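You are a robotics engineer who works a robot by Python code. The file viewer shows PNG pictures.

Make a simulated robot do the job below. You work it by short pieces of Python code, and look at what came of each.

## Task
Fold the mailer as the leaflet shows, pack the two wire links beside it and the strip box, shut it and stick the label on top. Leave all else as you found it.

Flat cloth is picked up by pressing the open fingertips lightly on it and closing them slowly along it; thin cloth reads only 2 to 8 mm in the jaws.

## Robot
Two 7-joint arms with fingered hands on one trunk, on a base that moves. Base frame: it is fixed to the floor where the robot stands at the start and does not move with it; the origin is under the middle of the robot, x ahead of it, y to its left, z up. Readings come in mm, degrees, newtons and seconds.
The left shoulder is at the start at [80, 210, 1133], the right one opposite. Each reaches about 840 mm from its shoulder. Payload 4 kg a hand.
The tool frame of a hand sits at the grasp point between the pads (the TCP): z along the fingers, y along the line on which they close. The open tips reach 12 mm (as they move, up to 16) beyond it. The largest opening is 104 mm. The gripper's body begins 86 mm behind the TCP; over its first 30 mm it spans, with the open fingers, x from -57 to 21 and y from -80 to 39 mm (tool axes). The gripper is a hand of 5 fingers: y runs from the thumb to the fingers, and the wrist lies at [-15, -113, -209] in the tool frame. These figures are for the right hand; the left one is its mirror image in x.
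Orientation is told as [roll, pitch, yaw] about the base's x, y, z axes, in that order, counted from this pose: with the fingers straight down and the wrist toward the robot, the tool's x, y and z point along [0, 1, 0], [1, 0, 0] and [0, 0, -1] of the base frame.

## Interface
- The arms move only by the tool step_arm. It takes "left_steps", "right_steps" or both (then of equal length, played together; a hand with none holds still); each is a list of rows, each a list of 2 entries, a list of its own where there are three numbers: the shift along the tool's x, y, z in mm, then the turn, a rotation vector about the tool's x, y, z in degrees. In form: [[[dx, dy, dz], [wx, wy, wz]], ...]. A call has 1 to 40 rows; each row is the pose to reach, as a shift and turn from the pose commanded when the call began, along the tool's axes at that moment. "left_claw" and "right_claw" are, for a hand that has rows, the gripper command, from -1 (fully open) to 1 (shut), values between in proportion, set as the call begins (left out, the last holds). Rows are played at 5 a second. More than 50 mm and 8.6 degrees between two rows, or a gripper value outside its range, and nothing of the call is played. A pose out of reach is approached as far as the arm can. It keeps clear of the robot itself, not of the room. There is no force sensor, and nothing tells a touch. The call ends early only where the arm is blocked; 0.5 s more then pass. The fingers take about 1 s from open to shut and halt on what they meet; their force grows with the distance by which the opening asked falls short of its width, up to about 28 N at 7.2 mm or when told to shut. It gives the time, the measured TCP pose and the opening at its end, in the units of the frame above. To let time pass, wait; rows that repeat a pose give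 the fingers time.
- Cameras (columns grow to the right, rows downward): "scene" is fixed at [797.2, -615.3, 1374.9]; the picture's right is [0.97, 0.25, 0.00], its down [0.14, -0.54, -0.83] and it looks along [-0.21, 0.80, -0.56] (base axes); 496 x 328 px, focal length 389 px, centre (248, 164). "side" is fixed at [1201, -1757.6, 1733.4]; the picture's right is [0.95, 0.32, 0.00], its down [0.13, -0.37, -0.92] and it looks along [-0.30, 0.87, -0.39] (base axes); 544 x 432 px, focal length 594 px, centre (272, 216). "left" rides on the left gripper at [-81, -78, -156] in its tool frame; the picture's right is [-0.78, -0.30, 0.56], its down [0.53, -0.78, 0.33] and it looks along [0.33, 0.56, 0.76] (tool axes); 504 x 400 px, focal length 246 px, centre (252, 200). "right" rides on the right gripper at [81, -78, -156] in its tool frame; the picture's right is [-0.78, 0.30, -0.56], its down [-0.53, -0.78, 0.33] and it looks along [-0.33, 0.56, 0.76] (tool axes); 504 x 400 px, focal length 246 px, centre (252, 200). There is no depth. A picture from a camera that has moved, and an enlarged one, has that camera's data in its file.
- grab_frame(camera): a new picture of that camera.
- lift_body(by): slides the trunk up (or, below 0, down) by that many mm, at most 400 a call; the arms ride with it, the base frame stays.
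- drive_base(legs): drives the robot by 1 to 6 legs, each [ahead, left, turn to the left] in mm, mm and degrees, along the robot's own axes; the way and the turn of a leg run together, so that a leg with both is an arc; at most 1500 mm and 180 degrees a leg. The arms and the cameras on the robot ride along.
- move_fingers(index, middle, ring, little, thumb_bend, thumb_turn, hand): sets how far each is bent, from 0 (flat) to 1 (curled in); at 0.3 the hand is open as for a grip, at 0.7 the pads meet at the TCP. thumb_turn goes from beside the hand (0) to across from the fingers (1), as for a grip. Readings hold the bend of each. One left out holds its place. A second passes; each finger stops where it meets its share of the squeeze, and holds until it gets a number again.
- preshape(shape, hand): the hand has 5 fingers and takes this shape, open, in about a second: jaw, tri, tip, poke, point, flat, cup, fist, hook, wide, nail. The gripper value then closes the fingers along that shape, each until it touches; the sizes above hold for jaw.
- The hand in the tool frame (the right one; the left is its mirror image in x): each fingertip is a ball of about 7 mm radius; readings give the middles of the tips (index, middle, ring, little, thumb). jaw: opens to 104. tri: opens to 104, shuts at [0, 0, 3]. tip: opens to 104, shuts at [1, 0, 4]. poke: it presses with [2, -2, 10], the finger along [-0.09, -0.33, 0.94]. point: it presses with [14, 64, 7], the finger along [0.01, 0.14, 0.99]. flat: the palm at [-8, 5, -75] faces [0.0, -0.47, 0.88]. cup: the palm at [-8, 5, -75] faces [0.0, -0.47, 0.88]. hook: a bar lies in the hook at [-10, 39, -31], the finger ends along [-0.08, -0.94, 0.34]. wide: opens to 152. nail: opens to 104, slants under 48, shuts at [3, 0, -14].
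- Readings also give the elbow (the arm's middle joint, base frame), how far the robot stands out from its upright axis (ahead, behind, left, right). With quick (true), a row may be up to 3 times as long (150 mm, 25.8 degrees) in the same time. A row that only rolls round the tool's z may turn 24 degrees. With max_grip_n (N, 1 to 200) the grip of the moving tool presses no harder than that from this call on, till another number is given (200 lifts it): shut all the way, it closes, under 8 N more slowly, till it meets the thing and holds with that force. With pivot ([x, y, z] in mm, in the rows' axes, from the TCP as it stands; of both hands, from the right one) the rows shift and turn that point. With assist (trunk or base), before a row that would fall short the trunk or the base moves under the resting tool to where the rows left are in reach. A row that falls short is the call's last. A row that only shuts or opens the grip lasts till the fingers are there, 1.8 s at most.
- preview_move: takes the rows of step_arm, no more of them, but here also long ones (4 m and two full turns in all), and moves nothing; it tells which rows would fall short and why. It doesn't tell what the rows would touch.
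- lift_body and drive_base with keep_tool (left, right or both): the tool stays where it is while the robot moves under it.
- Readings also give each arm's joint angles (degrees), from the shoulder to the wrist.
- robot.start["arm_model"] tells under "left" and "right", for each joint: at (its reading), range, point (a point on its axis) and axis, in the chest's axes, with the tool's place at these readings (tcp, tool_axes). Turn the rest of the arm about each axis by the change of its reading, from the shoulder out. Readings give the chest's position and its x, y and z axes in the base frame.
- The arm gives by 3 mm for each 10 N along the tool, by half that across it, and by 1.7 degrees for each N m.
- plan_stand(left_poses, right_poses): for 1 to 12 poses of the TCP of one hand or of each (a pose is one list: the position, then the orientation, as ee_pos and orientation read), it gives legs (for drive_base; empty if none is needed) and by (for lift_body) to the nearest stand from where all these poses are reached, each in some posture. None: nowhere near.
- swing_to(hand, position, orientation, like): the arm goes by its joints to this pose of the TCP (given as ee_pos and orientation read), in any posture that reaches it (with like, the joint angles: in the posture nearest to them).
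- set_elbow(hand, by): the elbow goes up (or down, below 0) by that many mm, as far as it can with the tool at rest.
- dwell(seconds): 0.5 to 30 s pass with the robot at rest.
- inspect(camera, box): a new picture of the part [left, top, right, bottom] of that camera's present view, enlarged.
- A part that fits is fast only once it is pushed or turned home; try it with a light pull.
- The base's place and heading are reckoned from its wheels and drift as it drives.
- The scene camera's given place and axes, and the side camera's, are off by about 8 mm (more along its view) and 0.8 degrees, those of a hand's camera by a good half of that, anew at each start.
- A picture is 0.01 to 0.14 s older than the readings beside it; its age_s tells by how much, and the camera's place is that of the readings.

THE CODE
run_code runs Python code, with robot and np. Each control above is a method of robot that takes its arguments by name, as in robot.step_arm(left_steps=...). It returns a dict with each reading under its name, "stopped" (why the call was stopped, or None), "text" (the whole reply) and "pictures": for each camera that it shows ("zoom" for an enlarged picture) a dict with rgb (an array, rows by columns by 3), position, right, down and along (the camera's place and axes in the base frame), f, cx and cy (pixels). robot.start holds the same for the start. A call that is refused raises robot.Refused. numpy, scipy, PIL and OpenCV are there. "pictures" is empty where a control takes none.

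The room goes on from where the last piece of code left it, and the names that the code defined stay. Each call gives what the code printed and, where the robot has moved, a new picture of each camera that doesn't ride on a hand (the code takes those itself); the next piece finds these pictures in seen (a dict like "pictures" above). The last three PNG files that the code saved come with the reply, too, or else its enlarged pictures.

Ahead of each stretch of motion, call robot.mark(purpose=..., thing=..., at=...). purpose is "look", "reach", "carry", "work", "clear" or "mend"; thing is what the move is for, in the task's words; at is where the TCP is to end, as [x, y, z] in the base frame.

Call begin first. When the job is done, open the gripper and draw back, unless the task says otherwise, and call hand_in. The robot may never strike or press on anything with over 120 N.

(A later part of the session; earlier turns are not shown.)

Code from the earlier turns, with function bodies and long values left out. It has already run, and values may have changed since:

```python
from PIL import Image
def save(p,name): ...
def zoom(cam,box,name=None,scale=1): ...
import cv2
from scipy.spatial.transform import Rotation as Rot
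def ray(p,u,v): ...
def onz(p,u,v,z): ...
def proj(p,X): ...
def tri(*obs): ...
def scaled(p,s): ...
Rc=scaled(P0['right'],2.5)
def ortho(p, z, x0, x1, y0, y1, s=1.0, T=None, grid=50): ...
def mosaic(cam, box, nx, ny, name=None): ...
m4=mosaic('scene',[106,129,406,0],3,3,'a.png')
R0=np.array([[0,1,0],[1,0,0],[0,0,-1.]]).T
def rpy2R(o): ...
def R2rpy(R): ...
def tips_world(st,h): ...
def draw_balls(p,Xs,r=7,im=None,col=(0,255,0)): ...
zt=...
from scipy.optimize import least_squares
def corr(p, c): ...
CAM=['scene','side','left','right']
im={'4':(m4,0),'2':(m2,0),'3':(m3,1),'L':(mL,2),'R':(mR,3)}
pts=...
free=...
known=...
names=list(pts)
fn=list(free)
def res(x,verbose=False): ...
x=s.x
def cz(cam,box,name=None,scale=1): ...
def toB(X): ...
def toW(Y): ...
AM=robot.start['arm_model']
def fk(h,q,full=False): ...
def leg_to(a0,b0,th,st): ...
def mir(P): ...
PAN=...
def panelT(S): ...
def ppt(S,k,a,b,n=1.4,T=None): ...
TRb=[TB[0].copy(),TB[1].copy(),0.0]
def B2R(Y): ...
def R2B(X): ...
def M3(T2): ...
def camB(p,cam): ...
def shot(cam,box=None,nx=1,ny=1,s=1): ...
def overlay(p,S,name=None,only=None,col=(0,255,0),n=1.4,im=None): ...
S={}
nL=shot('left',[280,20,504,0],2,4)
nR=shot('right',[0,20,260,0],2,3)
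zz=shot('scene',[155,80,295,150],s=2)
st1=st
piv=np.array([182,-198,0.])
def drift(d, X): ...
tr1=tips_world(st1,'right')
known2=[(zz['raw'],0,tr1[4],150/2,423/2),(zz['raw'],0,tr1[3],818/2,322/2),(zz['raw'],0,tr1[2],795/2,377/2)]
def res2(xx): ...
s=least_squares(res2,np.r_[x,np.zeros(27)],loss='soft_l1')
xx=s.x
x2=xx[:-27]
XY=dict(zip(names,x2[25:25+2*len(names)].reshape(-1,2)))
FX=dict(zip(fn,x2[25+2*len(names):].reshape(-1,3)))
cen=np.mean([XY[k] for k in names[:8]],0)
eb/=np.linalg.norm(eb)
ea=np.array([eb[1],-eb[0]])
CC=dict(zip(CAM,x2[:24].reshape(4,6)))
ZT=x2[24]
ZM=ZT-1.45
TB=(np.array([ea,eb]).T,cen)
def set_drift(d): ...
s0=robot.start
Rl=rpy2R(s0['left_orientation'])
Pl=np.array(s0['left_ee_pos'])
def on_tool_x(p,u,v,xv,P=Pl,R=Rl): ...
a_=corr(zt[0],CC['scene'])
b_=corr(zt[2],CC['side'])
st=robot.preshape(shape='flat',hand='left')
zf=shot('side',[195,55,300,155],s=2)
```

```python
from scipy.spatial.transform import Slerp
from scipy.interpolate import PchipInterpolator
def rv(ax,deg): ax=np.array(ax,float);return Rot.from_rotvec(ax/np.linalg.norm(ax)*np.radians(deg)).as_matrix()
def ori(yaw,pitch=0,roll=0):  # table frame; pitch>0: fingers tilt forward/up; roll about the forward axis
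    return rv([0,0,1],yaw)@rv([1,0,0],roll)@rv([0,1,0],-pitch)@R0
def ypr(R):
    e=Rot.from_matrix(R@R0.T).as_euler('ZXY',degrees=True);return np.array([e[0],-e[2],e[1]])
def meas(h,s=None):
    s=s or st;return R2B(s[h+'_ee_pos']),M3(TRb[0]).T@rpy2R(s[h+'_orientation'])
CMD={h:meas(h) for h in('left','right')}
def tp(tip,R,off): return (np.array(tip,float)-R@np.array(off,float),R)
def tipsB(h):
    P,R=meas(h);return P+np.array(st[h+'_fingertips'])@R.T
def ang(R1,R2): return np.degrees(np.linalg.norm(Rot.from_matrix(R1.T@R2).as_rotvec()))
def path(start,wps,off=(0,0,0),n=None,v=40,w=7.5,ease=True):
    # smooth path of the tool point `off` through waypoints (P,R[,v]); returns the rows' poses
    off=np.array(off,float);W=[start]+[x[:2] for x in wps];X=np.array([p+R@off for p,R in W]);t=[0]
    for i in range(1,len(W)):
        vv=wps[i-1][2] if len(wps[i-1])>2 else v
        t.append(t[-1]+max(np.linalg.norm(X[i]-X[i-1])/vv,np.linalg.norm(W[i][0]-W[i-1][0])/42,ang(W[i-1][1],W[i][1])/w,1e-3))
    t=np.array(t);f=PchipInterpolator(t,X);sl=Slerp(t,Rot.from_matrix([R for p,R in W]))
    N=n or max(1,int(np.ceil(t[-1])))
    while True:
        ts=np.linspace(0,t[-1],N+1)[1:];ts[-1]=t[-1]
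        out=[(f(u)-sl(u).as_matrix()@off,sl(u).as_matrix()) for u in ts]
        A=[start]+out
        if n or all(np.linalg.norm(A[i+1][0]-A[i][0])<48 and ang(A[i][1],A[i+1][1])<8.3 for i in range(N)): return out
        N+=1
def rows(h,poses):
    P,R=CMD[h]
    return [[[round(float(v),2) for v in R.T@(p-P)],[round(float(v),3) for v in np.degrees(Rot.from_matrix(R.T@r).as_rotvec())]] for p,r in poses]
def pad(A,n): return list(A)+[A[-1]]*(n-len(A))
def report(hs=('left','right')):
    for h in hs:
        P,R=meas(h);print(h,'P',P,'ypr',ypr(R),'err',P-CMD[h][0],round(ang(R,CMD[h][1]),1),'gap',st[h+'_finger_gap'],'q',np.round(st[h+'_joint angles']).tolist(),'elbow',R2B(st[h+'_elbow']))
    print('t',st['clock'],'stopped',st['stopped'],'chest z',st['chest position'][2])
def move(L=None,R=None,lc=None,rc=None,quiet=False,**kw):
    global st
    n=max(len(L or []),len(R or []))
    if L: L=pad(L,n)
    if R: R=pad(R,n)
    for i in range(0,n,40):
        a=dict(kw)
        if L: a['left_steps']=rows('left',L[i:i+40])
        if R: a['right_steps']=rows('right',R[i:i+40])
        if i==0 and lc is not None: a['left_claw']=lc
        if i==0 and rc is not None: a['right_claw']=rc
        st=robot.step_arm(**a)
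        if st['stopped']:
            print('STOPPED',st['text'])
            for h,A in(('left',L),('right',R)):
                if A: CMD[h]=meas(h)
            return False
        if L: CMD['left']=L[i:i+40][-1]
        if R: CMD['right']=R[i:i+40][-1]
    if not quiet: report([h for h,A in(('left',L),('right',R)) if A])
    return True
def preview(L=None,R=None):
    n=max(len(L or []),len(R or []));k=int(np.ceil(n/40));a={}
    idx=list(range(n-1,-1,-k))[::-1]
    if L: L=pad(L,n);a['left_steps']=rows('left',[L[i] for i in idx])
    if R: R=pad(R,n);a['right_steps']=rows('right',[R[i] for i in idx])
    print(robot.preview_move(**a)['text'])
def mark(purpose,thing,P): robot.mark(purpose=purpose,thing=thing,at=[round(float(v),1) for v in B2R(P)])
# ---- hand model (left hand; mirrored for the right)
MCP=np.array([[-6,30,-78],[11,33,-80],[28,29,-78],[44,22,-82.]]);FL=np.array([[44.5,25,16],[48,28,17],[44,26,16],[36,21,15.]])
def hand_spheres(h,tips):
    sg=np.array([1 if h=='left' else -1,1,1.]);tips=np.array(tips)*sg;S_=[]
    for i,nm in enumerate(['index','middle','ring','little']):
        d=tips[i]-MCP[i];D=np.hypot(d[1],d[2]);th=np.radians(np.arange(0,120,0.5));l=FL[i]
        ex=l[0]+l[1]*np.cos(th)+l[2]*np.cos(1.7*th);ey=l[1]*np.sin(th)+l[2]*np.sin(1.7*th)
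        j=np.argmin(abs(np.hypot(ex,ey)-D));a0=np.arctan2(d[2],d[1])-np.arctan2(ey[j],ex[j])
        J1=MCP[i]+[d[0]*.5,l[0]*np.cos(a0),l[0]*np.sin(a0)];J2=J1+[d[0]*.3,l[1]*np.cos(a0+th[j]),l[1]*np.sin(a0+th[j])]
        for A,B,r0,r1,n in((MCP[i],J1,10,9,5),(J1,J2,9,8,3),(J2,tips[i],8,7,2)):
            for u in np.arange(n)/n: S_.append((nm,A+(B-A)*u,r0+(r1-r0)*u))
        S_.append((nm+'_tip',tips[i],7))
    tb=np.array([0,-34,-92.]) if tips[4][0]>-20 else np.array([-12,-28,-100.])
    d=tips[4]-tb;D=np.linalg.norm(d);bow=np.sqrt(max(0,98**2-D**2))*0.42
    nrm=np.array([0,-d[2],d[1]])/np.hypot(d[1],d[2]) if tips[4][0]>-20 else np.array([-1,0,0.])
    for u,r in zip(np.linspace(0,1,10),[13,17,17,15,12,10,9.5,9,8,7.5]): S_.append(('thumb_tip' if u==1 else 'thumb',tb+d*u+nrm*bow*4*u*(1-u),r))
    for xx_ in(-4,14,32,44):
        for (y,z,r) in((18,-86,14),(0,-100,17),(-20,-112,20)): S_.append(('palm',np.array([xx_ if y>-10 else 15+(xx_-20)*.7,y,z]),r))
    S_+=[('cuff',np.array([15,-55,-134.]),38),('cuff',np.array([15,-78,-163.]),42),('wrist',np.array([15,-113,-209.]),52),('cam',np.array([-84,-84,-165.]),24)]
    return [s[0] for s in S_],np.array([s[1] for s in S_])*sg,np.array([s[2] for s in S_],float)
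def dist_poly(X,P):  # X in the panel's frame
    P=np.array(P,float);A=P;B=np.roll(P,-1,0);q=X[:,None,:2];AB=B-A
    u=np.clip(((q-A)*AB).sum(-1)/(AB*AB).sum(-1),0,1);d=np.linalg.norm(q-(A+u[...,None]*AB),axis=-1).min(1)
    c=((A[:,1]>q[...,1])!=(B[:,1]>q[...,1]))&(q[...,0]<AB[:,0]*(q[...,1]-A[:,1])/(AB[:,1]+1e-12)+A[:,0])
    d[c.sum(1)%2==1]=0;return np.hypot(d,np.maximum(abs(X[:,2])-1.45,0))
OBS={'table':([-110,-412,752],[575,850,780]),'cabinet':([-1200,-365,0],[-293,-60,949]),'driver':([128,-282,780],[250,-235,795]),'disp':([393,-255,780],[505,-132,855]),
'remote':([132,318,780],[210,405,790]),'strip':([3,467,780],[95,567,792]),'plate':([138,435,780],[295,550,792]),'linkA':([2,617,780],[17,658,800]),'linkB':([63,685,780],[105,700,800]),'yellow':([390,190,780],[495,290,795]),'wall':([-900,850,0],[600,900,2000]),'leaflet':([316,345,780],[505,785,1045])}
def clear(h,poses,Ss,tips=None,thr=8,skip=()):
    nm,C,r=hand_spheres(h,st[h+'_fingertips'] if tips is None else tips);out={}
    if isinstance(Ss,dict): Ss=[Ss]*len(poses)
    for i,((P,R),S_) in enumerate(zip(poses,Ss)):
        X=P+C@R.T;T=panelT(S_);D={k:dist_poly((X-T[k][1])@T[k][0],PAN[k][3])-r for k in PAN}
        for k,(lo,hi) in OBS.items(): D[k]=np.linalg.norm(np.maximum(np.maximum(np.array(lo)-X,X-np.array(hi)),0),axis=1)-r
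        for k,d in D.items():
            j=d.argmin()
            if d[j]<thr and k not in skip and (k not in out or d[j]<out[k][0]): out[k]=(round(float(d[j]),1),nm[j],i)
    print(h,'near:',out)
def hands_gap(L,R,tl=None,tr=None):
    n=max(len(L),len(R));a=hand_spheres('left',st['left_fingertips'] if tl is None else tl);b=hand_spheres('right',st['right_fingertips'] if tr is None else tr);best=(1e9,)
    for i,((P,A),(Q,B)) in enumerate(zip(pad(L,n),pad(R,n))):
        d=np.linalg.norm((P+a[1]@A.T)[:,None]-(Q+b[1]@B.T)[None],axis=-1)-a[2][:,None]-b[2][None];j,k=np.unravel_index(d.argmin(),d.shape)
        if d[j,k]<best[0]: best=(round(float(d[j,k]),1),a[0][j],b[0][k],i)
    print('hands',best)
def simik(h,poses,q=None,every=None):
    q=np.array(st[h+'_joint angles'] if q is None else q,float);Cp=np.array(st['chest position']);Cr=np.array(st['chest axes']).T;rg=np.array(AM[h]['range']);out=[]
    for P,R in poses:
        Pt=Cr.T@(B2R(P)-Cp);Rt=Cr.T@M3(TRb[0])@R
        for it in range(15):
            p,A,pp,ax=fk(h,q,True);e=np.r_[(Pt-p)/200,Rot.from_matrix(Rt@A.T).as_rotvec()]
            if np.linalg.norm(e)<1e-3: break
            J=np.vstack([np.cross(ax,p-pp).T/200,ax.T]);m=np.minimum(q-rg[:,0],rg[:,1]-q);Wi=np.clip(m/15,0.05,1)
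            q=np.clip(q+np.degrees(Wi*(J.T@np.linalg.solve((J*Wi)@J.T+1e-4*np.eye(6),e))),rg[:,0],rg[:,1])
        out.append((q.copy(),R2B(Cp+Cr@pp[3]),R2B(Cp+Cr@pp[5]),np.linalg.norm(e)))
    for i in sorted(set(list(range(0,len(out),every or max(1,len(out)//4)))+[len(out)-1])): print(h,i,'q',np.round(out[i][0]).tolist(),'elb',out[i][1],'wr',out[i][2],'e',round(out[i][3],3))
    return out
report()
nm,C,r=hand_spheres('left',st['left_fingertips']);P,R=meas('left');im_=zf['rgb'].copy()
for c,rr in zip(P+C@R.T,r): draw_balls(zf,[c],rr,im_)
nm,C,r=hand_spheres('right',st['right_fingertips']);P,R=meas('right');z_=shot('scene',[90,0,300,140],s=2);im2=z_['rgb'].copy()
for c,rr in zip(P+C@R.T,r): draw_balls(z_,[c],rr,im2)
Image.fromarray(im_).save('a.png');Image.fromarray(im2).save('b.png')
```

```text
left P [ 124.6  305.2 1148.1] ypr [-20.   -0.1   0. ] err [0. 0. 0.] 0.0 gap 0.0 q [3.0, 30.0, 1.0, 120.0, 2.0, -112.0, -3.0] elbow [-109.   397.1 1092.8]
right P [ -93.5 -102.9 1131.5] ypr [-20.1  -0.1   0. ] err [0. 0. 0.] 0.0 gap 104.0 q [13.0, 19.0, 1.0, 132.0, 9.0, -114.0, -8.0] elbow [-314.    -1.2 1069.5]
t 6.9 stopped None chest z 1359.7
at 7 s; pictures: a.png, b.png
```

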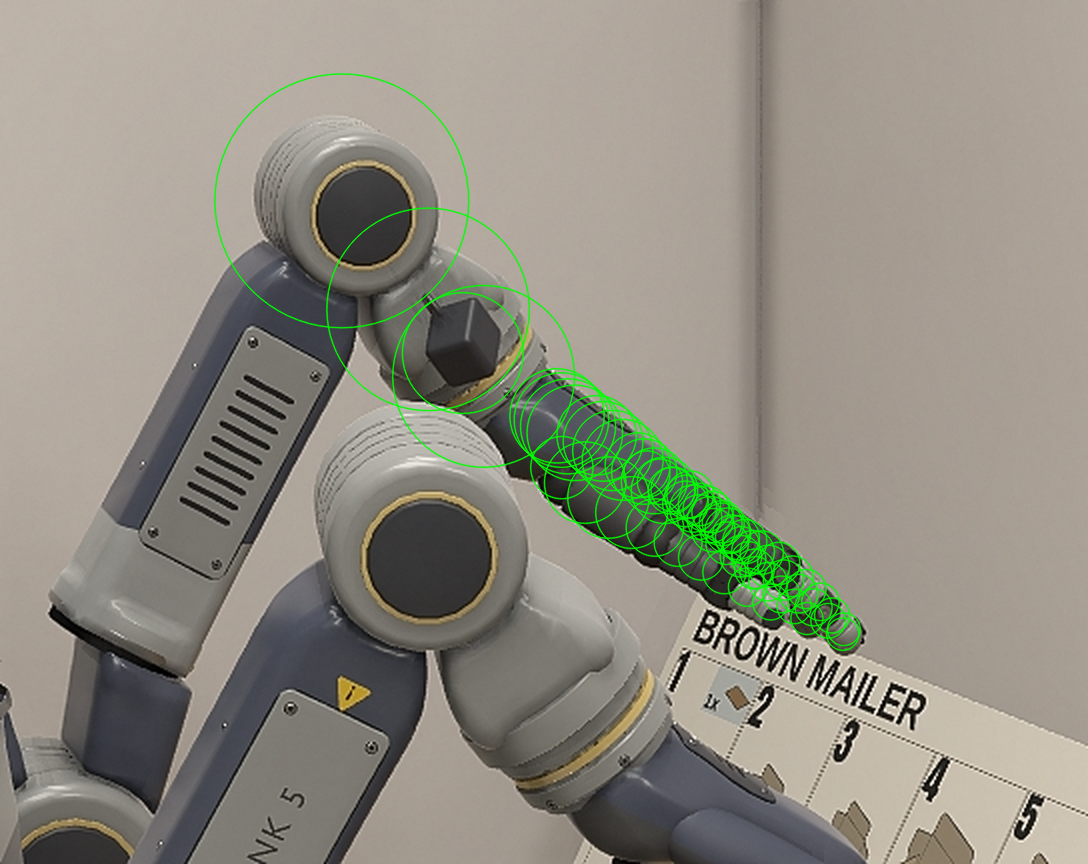

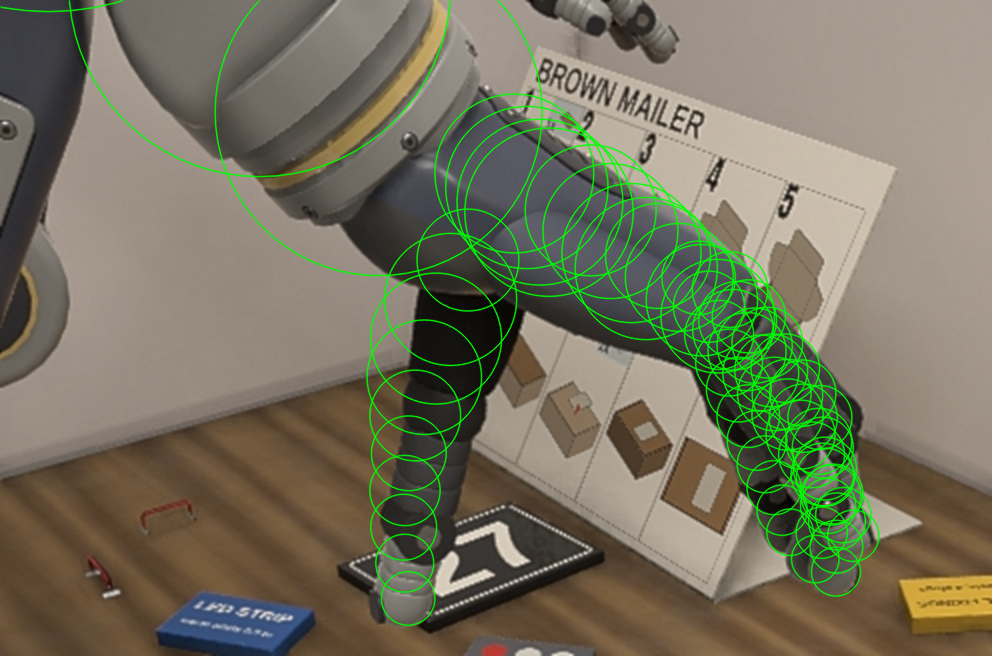

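```python
_hs=hand_spheres
def hand_spheres(h,tips):
    nm,C,r=_hs(h,tips);r=r.copy();r[-4:]=[33,37,45,22];return nm,C,r
LI=np.array([-12.1,95.0,-23.3])
Rp=ori(0,1)
P_press=np.array([-10,-5,790.])
Rr=path(CMD['right'],[(P_press+[-8,-10,70],Rp),(P_press+[0,0,14],Rp,25),(P_press,Rp,6)])
n0=len(Rr)
drag=np.array([-70,90,0.])
Rr+=[Rr[-1]]+path(Rr[-1],[(P_press+drag*0.1,Rp,8),(P_press+drag*0.9,Rp,18),(P_press+drag,Rp,8)])
RL1=ori(-90,16)
Ll=path(CMD['left'],[tp([95,350,900],ori(-80,12),LI),tp([68,335,835],RL1,LI)],off=LI,n=len(Rr))
print(len(Rr))
Ss=[{'a':0,'b':0}]*n0+[{'a':p[0][0]-P_press[0],'b':p[0][1]-P_press[1]} for p in Rr[n0:]]
clear('right',Rr,Ss,thr=15);clear('left',Ll,Ss,thr=30);hands_gap(Ll,Rr)
o1=simik('right',Rr);o2=simik('left',Ll);preview(Ll,Rr)
```

```text
22
right near: {'base': (-3.2, 'middle_tip', 12), 'table': (-0.3, 'middle_tip', 12), 'F': (10.7, 'thumb_tip', 12)}
left near: {}
hands (249.4, 'index_tip', 'index', 21)
right 0 q [6.0, 10.0, 4.0, 129.0, 7.0, -102.0, -9.0] elb [-350.5   25.8 1060.7] wr [-192.8  -67.2 1299.2] e 0.0
right 5 q [-1.0, -6.0, -2.0, 104.0, 8.0, -61.0, -14.0] elb [-427.7   54.3 1063.7] wr [-146.4  -33.5 1123.3] e 0.0
right 10 q [-3.0, -3.0, -4.0, 79.0, 13.0, -39.0, -21.0] elb [-414.9   47.7 1061.6] wr [-127.1  -19.9 1006.7] e 0.0
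right 15 q [-4.0, -6.0, -5.0, 79.0, 11.0, -37.0, -18.0] elb [-426.5   49.9 1063.3] wr [-138.4   -5.4  997.2] e 0.0
right 20 q [-5.0, -17.0, -16.0, 87.0, -6.0, -33.0, 2.0] elb [-482.1   61.1 1078.5] wr [-192.7   64.4  997.2] e 0.0
right 21 q [-4.0, -18.0, -17.0, 87.0, -8.0, -32.0, 3.0] elb [-486.    62.5 1080.1] wr [-197.1   70.1  997.3] e 0.001
left 0 q [6.0, 26.0, 4.0, 121.0, 7.0, -109.0, -8.0] elb [-126.6  403.3 1080.5] wr [  21.9  381.9 1341. ] e 0.0
left 5 q [19.0, 11.0, 14.0, 116.0, 30.0, -99.0, -40.0] elb [-198.7  426.5 1061.3] wr [  24.   482.1 1255.5] e 0.0
left 10 q [26.0, 8.0, 19.0, 100.0, 42.0, -98.0, -72.0] elb [-213.   428.  1059.9] wr [  40.3  550.  1166.3] e 0.0
left 15 q [31.0, 12.0, 20.0, 78.0, 43.0, -100.0, -100.0] elb [-191.4  433.8 1062.2] wr [  66.9  586.9 1075.3] e 0.0
left 20 q [35.0, 19.0, 18.0, 50.0, 39.0, -96.0, -124.0] elb [-156.1  447.  1069.8] wr [ 91.1 590.8 977.2] e 0.0
left 21 q [36.0, 21.0, 17.0, 43.0, 38.0, -94.0, -128.0] elb [-146.5  450.8 1072.8] wr [ 95.  586.7 956.3] e 0.0
every row is in reach
left fingertips at the last pose, as now bent (base frame): [[384.0, 212.0, 835.0], [404.0, 226.0, 829.0], [408.0, 249.0, 829.0], [403.0, 280.0, 839.0], [326.0, 211.0, 846.0]]
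right fingertips at the last pose, as now bent (base frame): [[529.0, -4.0, 789.0], [543.0, -13.0, 788.0], [557.0, -23.0, 792.0], [568.0, -33.0, 811.0], [466.0, -103.0, 787.0]]
at 7 s; pictures: scene, side
```

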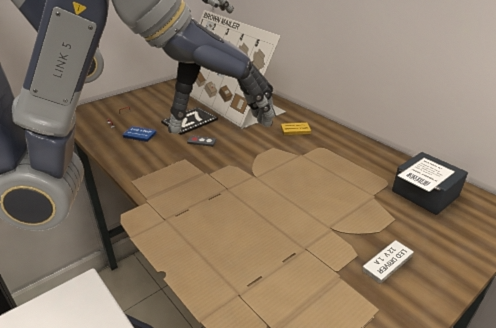

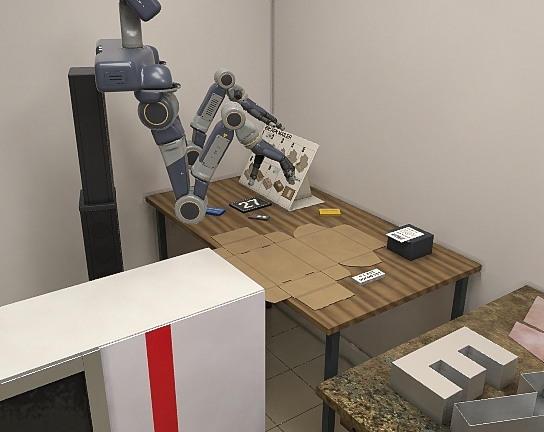

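```python
mark('reach','mailer',P_press)
Ll1=path(CMD['left'],[tp([95,350,930],ori(-72,12),LI)],off=LI,n=n0)
move(Ll1,Rr[:n0]);print(tipsB('right'),st['right_bend'])
_=overlay(shot('right',s=2.2),S,'a.png')
```

```text
left P [ 80.1 438.2 887.6] ypr [-72.   12.3   0. ] err [0.8 0.6 0.1] 0.3 gap 0.0 q [30.0, 8.0, 22.0, 80.0, 45.0, -99.0, -101.0] elbow [-208.9  431.6 1061.9]
right P [-10.4  -3.6 793.4] ypr [-0.1  1.4 -0.3] err [-0.4  1.4  3.4] 0.5 gap 103.1 q [2.0, -3.0, -8.0, 77.0, 13.0, -37.0, -21.0] elbow [-417.5   49.7 1063.2]
t 10.0 stopped None chest z 1360.6
[[ 47.5   1.5 791.6]
 [ 47.6 -15.2 791.2]
 [ 48.6 -31.3 794.6]
 [ 45.9 -47.4 814.1]
 [-70.1  -3.8 790.8]] [0.3, 0.31, 0.3, 0.3, 0.29, 0.97]
at 10 s; pictures: scene, side, a.png
```

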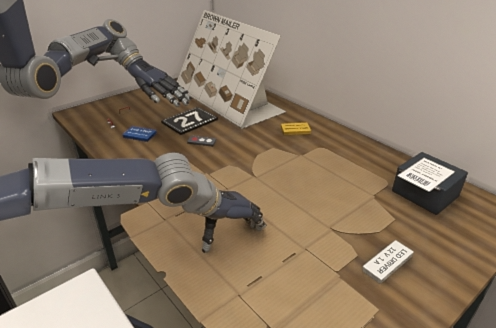

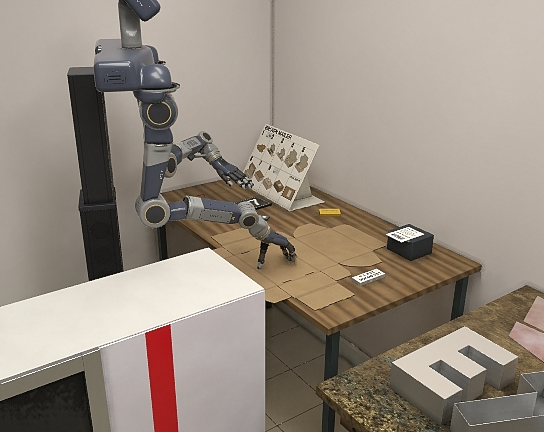

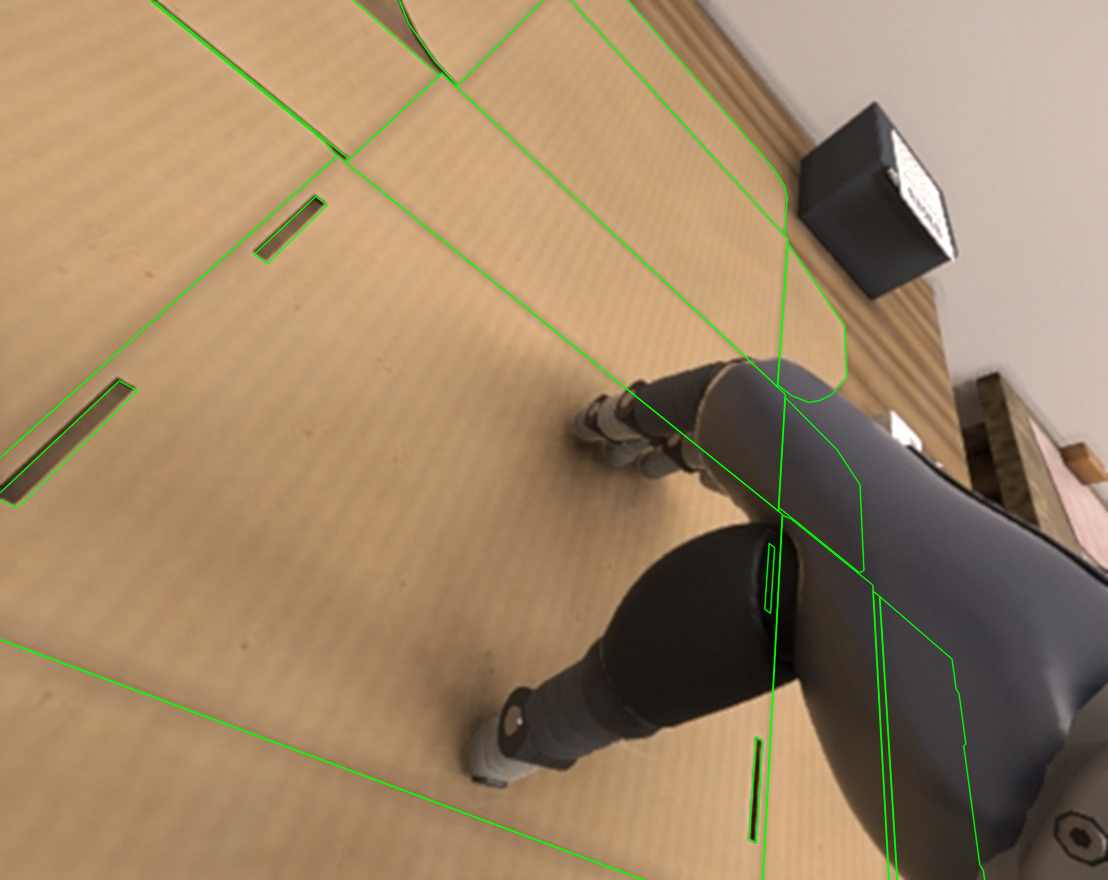

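```python
P1=P_press+[0,0,0.8]
Rr=path(CMD['right'],[(P1+drag*0.1,Rp,8),(P1+drag*0.9,Rp,18),(P1+drag,Rp,8)])
Ll=path(CMD['left'],[tp([68,335,835],RL1,LI)],off=LI,n=len(Rr))
mark('work','mailer',P1+drag)
move(Ll,Rr);print(tipsB('right'),st['right_bend'])
S={'a':-70,'b':90}
_=overlay(shot('right',s=2.2),S,'a.png');_=overlay(shot('scene',[60,100,420,328],s=2.5),S,'b.png')
```

```text
left P [ 80.5 421.2 785.5] ypr [-90.3  16.1  -0.1] err [ 0.4  1.3 -0.9] 0.3 gap 0.0 q [35.0, 21.0, 18.0, 43.0, 37.0, -94.0, -129.0] elbow [-142.5  452.1 1073.1]
right P [-79.9  84.8 794.2] ypr [-0.1  1.3 -0.3] err [ 0.1 -0.2  3.4] 0.4 gap 96.3 q [1.0, -19.0, -20.0, 88.0, -7.0, -32.0, 1.0] elbow [-486.    73.8 1083. ]
t 12.8 stopped None chest z 1360.6
[[ -22.    90.   792.3]
 [ -21.    74.3  791.8]
 [ -20.9   57.2  795.3]
 [ -23.6   41.1  814.8]
 [-137.5   84.9  790.7]] [0.3, 0.3, 0.3, 0.3, 0.37, 0.97]
at 13 s; pictures: scene, side, a.png, b.png
```

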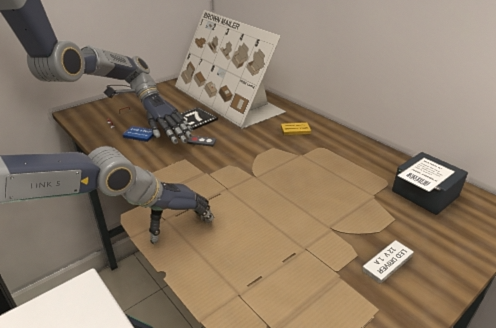

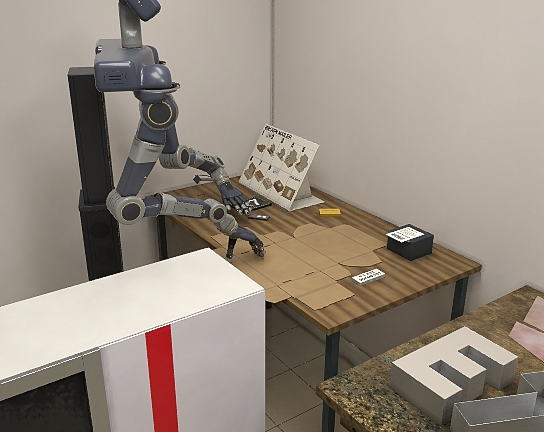

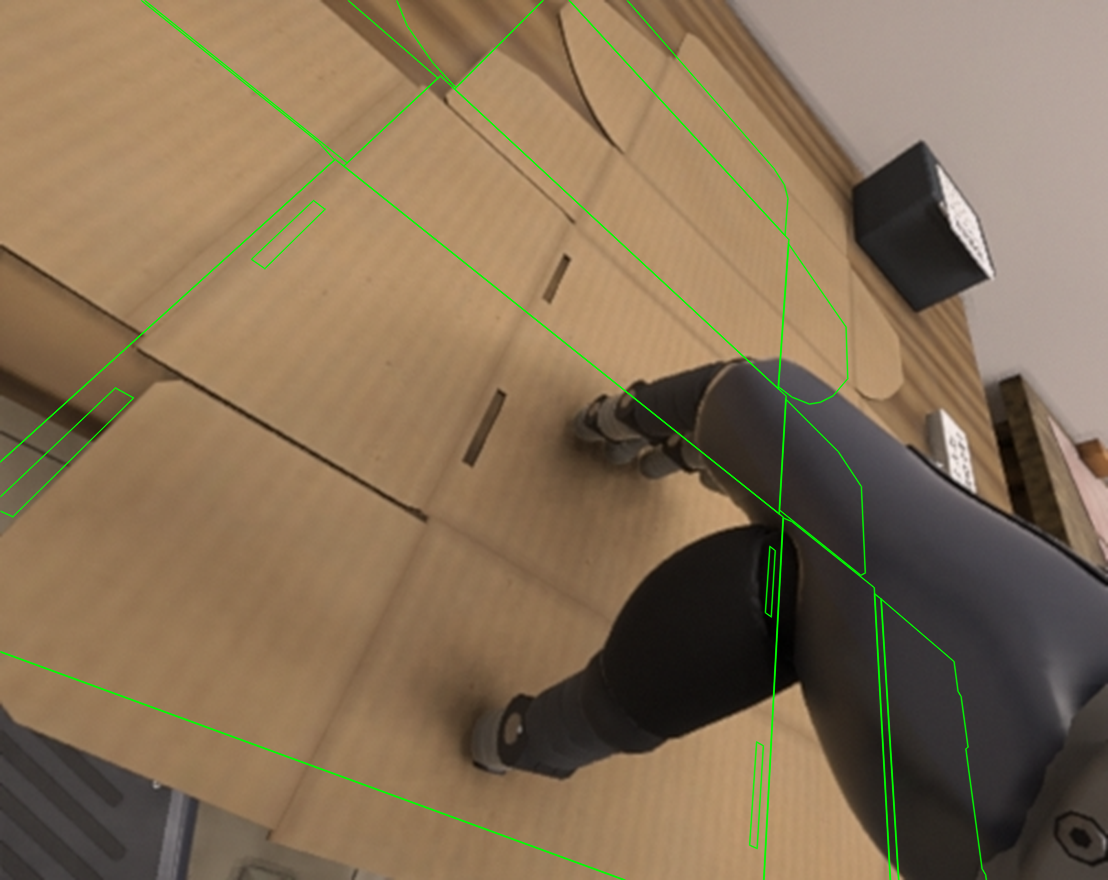

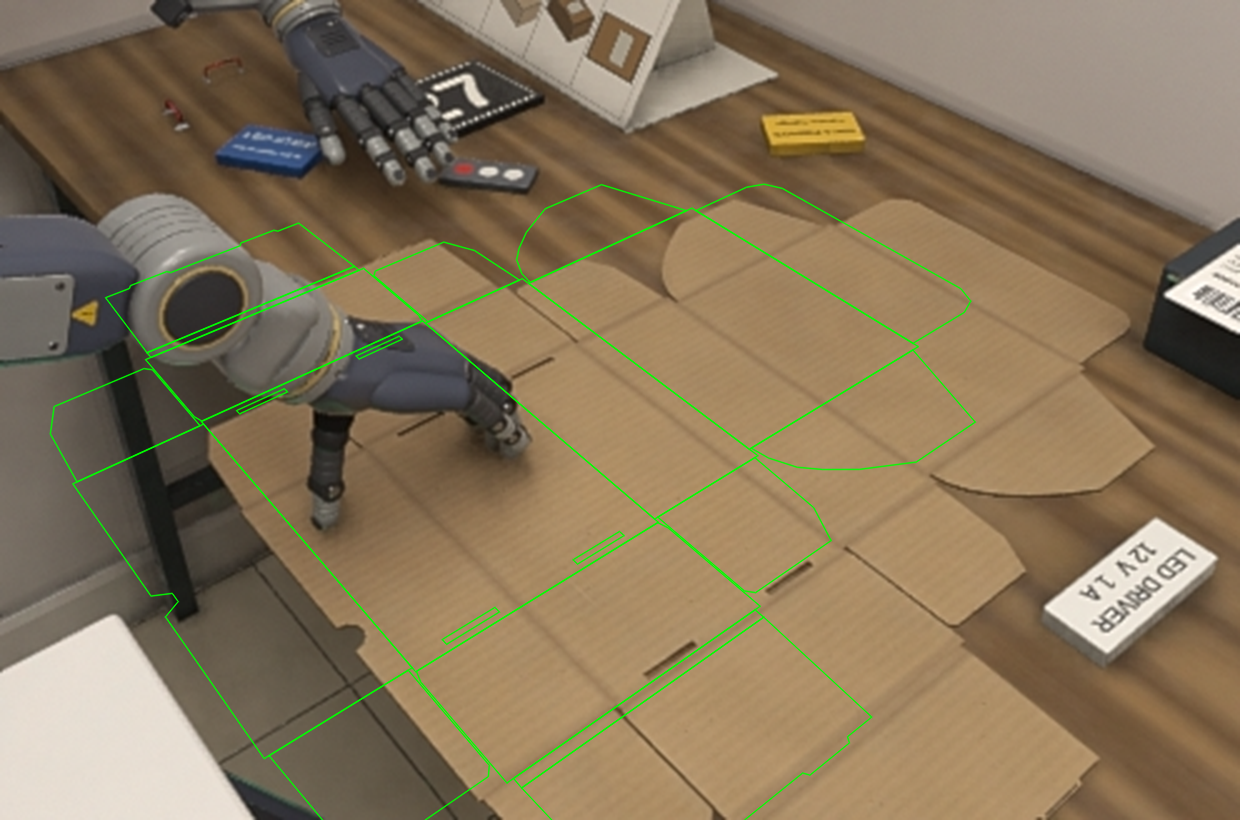

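```python
S={}
m7=shot('scene',[106,129,406,0],3,3)
a=cv2.cvtColor(m7['rgb'],cv2.COLOR_RGB2GRAY).astype(np.float32);b=cv2.cvtColor(m4['rgb'],cv2.COLOR_RGB2GRAY).astype(np.float32)
for (u,v) in [(905,640),(735,755),(1425,450),(1345,898),(829,100),(275,720),(463,950),(80,430)]:
    t=b[v-25:v+25,u-25:u+25];w=a[max(v-34,0):v+34,u-34:u+34];r=cv2.matchTemplate(w,t,cv2.TM_CCOEFF_NORMED);j=np.unravel_index(r.argmax(),r.shape);print((u,v),j[1]-9,j[0]-9,round(float(r.max()),2))
Image.fromarray(m7['rgb']).save('a.png')
Image.fromarray(shot('side',[205,215,275,270],s=2)['rgb']).save('b.png')
Image.fromarray(shot('left',s=2)['rgb']).save('c.png')
```

```text
(905, 640) 0 0 1.0
(735, 755) 0 0 1.0
(1425, 450) 0 0 1.0
(1345, 898) 0 0 1.0
(829, 100) 0 0 1.0
(275, 720) 0 0 1.0
(463, 950) 0 0 1.0
(80, 430) 0 0 1.0
at 13 s; pictures: a.png, b.png, c.png
```

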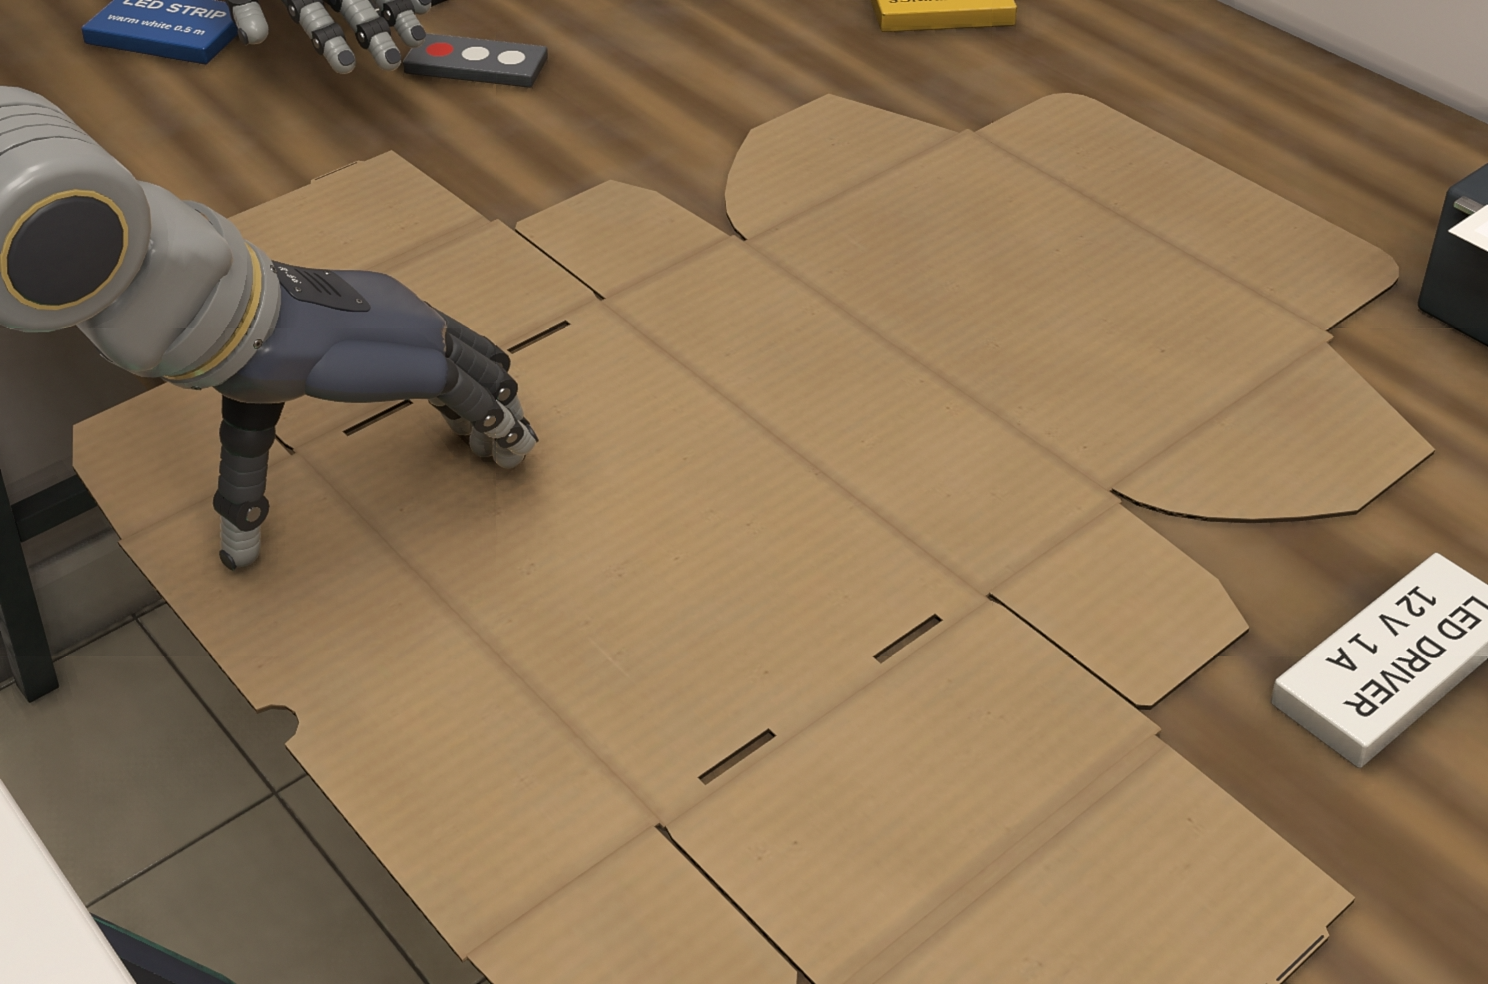

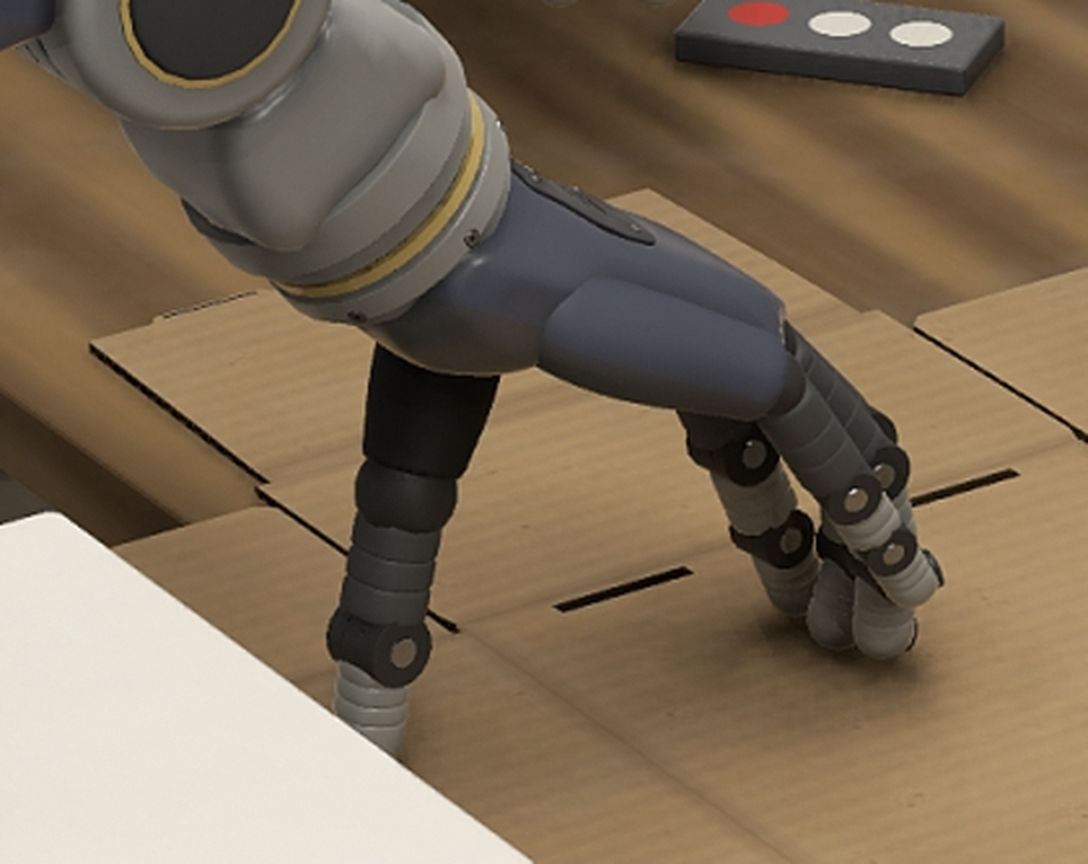

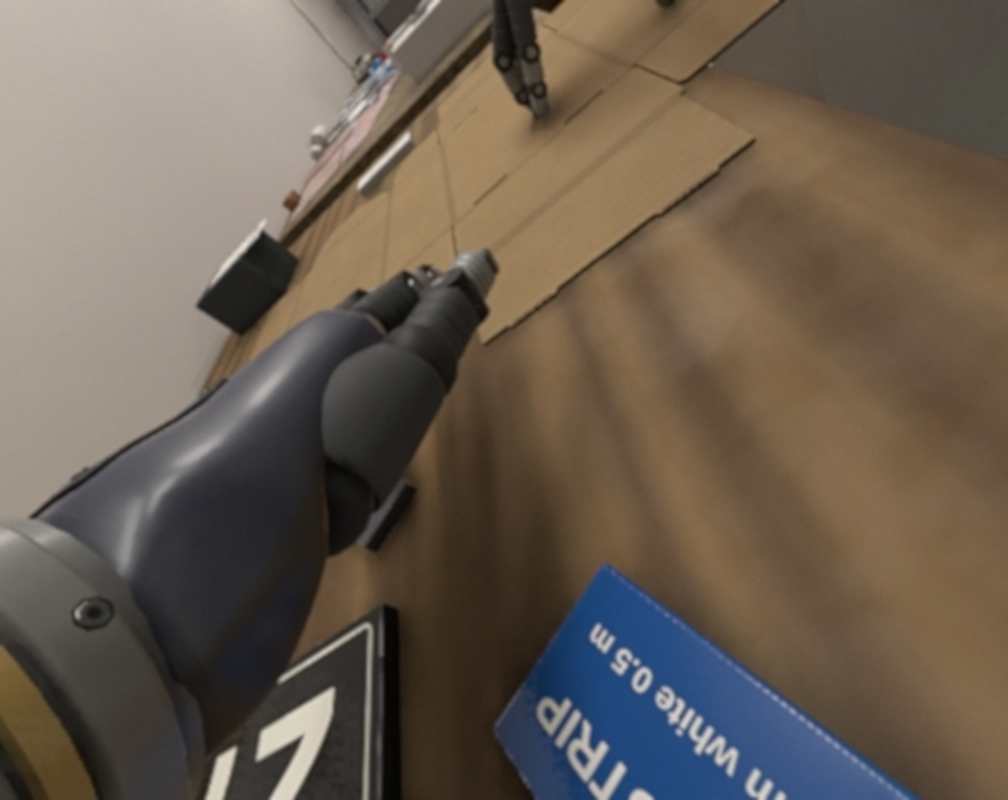

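```python
JO=np.array([[6,59,3],[-11,59,4],[-28,60,0],[-43,57,-19],[0,-60,2.]]);JS=np.array([[6,7,4],[-11,7,4],[-27,8,0],[-42,10,-12],[0,-8,3.]])
def jaw(h,c):
    t=JO+(JS-JO)*(c+1)/2;t[:,2]+=4*(1-c*c);return t*([1,1,1] if h=='right' else [-1,1,1])
LM=np.array([11.3,101.2,-14.8])
RL2=ori(-90,10)
Ll=path(CMD['left'],[tp([25,190,825],RL2,LM),tp([5,135,800],RL2,LM,20),tp([5,132,785.5],RL2,LM,7)],off=LM)
bp=72
def wallF(al,r=58,a0=0,b0=0): return (np.array([a0-86.5-r*np.cos(np.radians(al)),b0+bp,ZM+r*np.sin(np.radians(al))]),ori(0,90-al))
Ra=path(CMD['right'],[(np.array([-92,83,815.]),ori(0,5),20)])
Rb=path(Ra[-1],[(np.array([-150,78,830.]),ori(0,25)),(np.array([-178,bp,800.]),ori(0,46)),(np.array([-165,bp,787.]),ori(0,50),15),(np.array([-140,bp,789.]),ori(0,50),12)])
Rc=path(Rb[-1],[wallF(40)],v=7)
Rd=[wallF(al) for al in np.linspace(40,112,12)[1:]]
print(len(Ll),len(Ra),len(Rb),len(Rc))
clear('left',Ll,{},thr=12);clear('left',[Ll[-1]],{'F':115},thr=15)
clear('right',Rb[2:],{},tips=jaw('right',0.3),thr=25)
clear('right',Rd,[{'F':al} for al in np.linspace(40,112,12)[1:]],tips=jaw('right',0.95),thr=20)
hands_gap([Ll[-1]],Rd,tr=jaw('right',0.95));hands_gap(Ll,Ra+Rb,tr=jaw('right',0.3))
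o1=simik('right',Ra+Rb+Rc+Rd,every=3);o2=simik('left',Ll);preview(Ll,Ra+Rb+Rc+Rd)
```

```text
Traceback (most recent call last):
  File "code30", line 7, in <module>
    Ll=path(CMD['left'],[tp([25,190,825],RL2,LM),tp([5,135,800],RL2,LM,20),tp([5,132,785.5],RL2,LM,7)],off=LM)
                                                 ~~^^^^^^^^^^^^^^^^^^^^^^^
TypeError: tp() takes 3 positional arguments but 4 were given
at 13 s; pictures: none, as the robot has not moved
```

```python
def tp(tip,R,off,v=None):
    r=(np.array(tip,float)-R@np.array(off,float),R);return r if v is None else r+(v,)
Ll=path(CMD['left'],[tp([25,190,825],RL2,LM),tp([5,135,800],RL2,LM,20),tp([5,132,785.5],RL2,LM,7)],off=LM)
bp=72
def wallF(al,r=58,a0=0,b0=0): return (np.array([a0-86.5-r*np.cos(np.radians(al)),b0+bp,ZM+r*np.sin(np.radians(al))]),ori(0,90-al))
Ra=path(CMD['right'],[(np.array([-92,83,815.]),ori(0,5),20)])
Rb=path(Ra[-1],[(np.array([-150,78,830.]),ori(0,25)),(np.array([-178,bp,800.]),ori(0,46)),(np.array([-165,bp,787.]),ori(0,50),15),(np.array([-140,bp,789.]),ori(0,50),12)])
Rc=path(Rb[-1],[wallF(40)],v=7)
Rd=[wallF(al) for al in np.linspace(40,112,12)[1:]]
print(len(Ll),len(Ra),len(Rb),len(Rc))
clear('left',Ll,{},thr=12);clear('left',[Ll[-1]],{'F':115},thr=15)
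clear('right',Rb[2:],{},tips=jaw('right',0.3),thr=25)
clear('right',Rd,[{'F':al} for al in np.linspace(40,112,12)[1:]],tips=jaw('right',0.95),thr=20)
hands_gap([Ll[-1]],Rd,tr=jaw('right',0.95));hands_gap(Ll,Ra+Rb,tr=jaw('right',0.3))
o1=simik('right',Ra+Rb+Rc+Rd,every=3);o2=simik('left',Ll);preview(Ll,Ra+Rb+Rc+Rd)
```

```text
10 2 9 5
left near: {'base': (2.1, 'middle_tip', 9), 'oL': (3.5, 'middle_tip', 9), 'table': (5.0, 'middle_tip', 9)}
left near: {'base': (2.1, 'middle_tip', 0), 'eFL': (14.6, 'thumb_tip', 0), 'oL': (3.5, 'middle_tip', 0), 'table': (5.0, 'middle_tip', 0)}
right near: {'F': (-6.6, 'thumb', 6), 'table': (17.7, 'middle_tip', 6)}
right near: {'F': (-0.2, 'middle_tip', 3)}
hands (65.7, 'index_tip', 'index', 10)
hands (103.4, 'index_tip', 'index_tip', 10)
right 0 q [-1.0, -21.0, -18.0, 90.0, -5.0, -31.0, -2.0] elb [-499.6   75.9 1087.4] wr [-210.2   69.  1005.9] e 0.0
right 3 q [-12.0, -38.0, -7.0, 94.0, 3.0, -0.0, -8.0] elb [-577.5   66.4 1135.6] wr [-315.5   64.4  988.2] e 0.0
right 6 q [-20.0, -37.0, -4.0, 69.0, 5.0, 47.0, -5.0] elb [-575.2   39.  1132.1] wr [-399.9   57.5  888.5] e 0.0
right 9 q [-20.0, -26.0, -4.0, 50.0, 4.0, 62.0, -4.0] elb [-527.9   38.9 1099.1] wr [-385.3   57.   835. ] e 0.001
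right 12 q [-20.0, -26.0, -4.0, 55.0, 4.0, 58.0, -4.0] elb [-531.6   38.8 1101.2] wr [-369.6   57.   848.5] e 0.001
right 15 q [-20.0, -29.0, -4.0, 62.0, 4.0, 54.0, -4.0] elb [-542.4   38.6 1107.8] wr [-364.1   57.   866.4] e 0.0
right 18 q [-17.0, -35.0, -4.0, 86.0, 5.0, 16.0, -7.0] elb [-566.8   47.3 1125.3] wr [-319.4   57.   954.7] e 0.0
right 21 q [-5.0, -28.0, -11.0, 98.0, 2.0, -23.0, -9.0] elb [-535.8   78.  1106.5] wr [-247.7   57.  1022.9] e 0.0
right 24 q [1.0, -12.0, -21.0, 96.0, -4.0, -57.0, -1.0] elb [-457.7   62.7 1071.3] wr [-157.2   57.  1063. ] e 0.0
right 26 q [0.0, 2.0, -25.0, 87.0, -0.0, -73.0, 4.0] elb [-391.2   35.  1060.5] wr [ -91.6   57.  1071.7] e 0.0
left 0 q [27.0, 13.0, 18.0, 54.0, 42.0, -92.0, -122.0] elb [-186.1  433.2 1064.1] wr [ 74.6 543.1 962.5] e 0.001
left 2 q [14.0, 2.0, 14.0, 67.0, 48.0, -82.0, -110.0] elb [-243.8  430.1 1060.2] wr [ 41.5 468.9 973.5] e 0.0
left 4 q [8.0, -2.0, 8.0, 72.0, 50.0, -73.0, -103.0] elb [-265.6  437.5 1061.5] wr [ 22.  417.7 975.9] e 0.0
left 6 q [5.0, -2.0, 4.0, 69.0, 52.0, -66.0, -101.0] elb [-267.1  441.3 1061.7] wr [  9.8 384.3 959.4] e 0.0
left 8 q [4.0, -1.0, 3.0, 65.0, 53.0, -63.0, -102.0] elb [-261.8  440.4 1061.2] wr [  8.7 377.8 945.7] e 0.001
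left 9 q [4.0, -1.0, 3.0, 63.0, 53.0, -62.0, -103.0] elb [-259.2  439.7 1061. ] wr [  8.7 377.2 939.7] e 0.0
every row is in reach
left fingertips at the last pose, as now bent (base frame): [[493.0, 28.0, 794.0], [515.0, 40.0, 792.0], [520.0, 64.0, 795.0], [512.0, 96.0, 799.0], [441.0, 30.0, 810.0]]
right fingertips at the last pose, as now bent (base frame): [[545.0, -3.0, 811.0], [559.0, -14.0, 810.0], [574.0, -22.0, 814.0], [589.0, -26.0, 832.0], [487.0, -95.0, 856.0]]
at 13 s; pictures: scene, side
```

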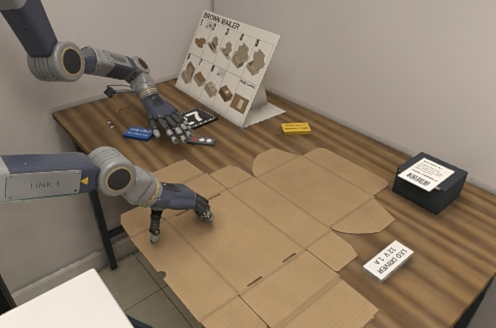

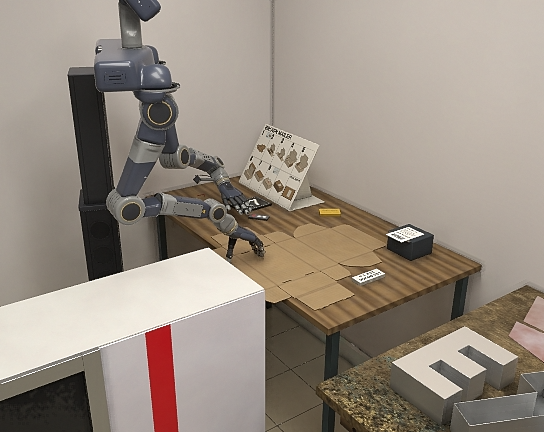

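```python
print(st['left_fingertips'],st['left_bend'])
LT=np.array(st['left_fingertips']);LI=LT[0];LM=LT[1]
Ll=path(CMD['left'],[tp([22,190,825],RL2,LM),tp([0,120,800],RL2,LM,20),tp([0,117,785.5],RL2,LM,7)],off=LM)
clear('left',Ll,{},thr=8);clear('left',[Ll[-1]],{'F':115},thr=15);hands_gap([Ll[-1]],Rd,tr=jaw('right',0.95))
mark('reach','mailer front wall',Rb[-1][0])
move(Ll[:2],Ra,quiet=True)
move(Ll[2:],Rb,rc=0.3)
print(tipsB('left'),st['left_bend']);print(tipsB('right'),st['right_fingertips'],st['right_bend'])
_=overlay(shot('scene',[90,130,300,300],s=2.2),S,'a.png',only=['base','F']);Image.fromarray(shot('right',s=2)['rgb']).save('b.png')
```

```text
[[-11.8, 96.3, -24.7], [9.8, 105.9, -20.6], [32.9, 97.1, -24.5], [53.6, 73.1, -33.3], [-41.1, 55.4, -47.3]] [0.0, 0.0, 0.0, 0.03, 0.7, 0.0]
left near: {'base': (-4.4, 'middle_tip', 9), 'oL': (1.1, 'index_tip', 9), 'table': (-1.5, 'middle_tip', 9)}
left near: {'base': (-4.4, 'middle_tip', 0), 'eFL': (14.2, 'thumb_tip', 0), 'oL': (1.1, 'index_tip', 0), 'table': (-1.5, 'middle_tip', 0)}
hands (59.6, 'index_tip', 'index_tip', 10)
left P [ -9.8 216.8 747.5] ypr [-89.9  10.4  -0.1] err [ 0.  -0.9  0.7] 0.4 gap 0.0 q [5.0, -1.0, -0.0, 62.0, 55.0, -60.0, -103.0] elbow [-256.1  438.6 1060.5]
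right P [-141.4   72.6  789.9] ypr [-0.1 50.  -0.1] err [-1.4  0.6  0.9] 0.2 gap 38.4 q [-19.0, -25.0, -5.0, 51.0, 4.0, 61.0, -4.0] elbow [-524.1   40.4 1098.1]
t 16.4 stopped None chest z 1361.7
[[-21.3 126.5 789.2]
 [  0.2 114.7 787.6]
 [ 23.4 125.8 789.1]
 [ 44.1 151.1 793.4]
 [-50.7 170.8 804.1]] [0.0, 0.0, 0.0, 0.03, 0.7, 0.0]
[[-122.2   79.2  805.8]
 [-122.2   62.1  807.3]
 [-125.4   46.4  810.2]
 [-133.    31.   819.3]
 [-156.7   72.1  766.8]] [[6.6, 24.5, 4.5], [-10.5, 25.7, 3.6], [-26.2, 25.9, -0.7], [-41.6, 27.9, -12.3], [-0.4, -27.5, 3.1]] [0.57, 0.56, 0.56, 0.56, 0.54, 1.0]
at 16 s; pictures: scene, side, a.png, b.png
```

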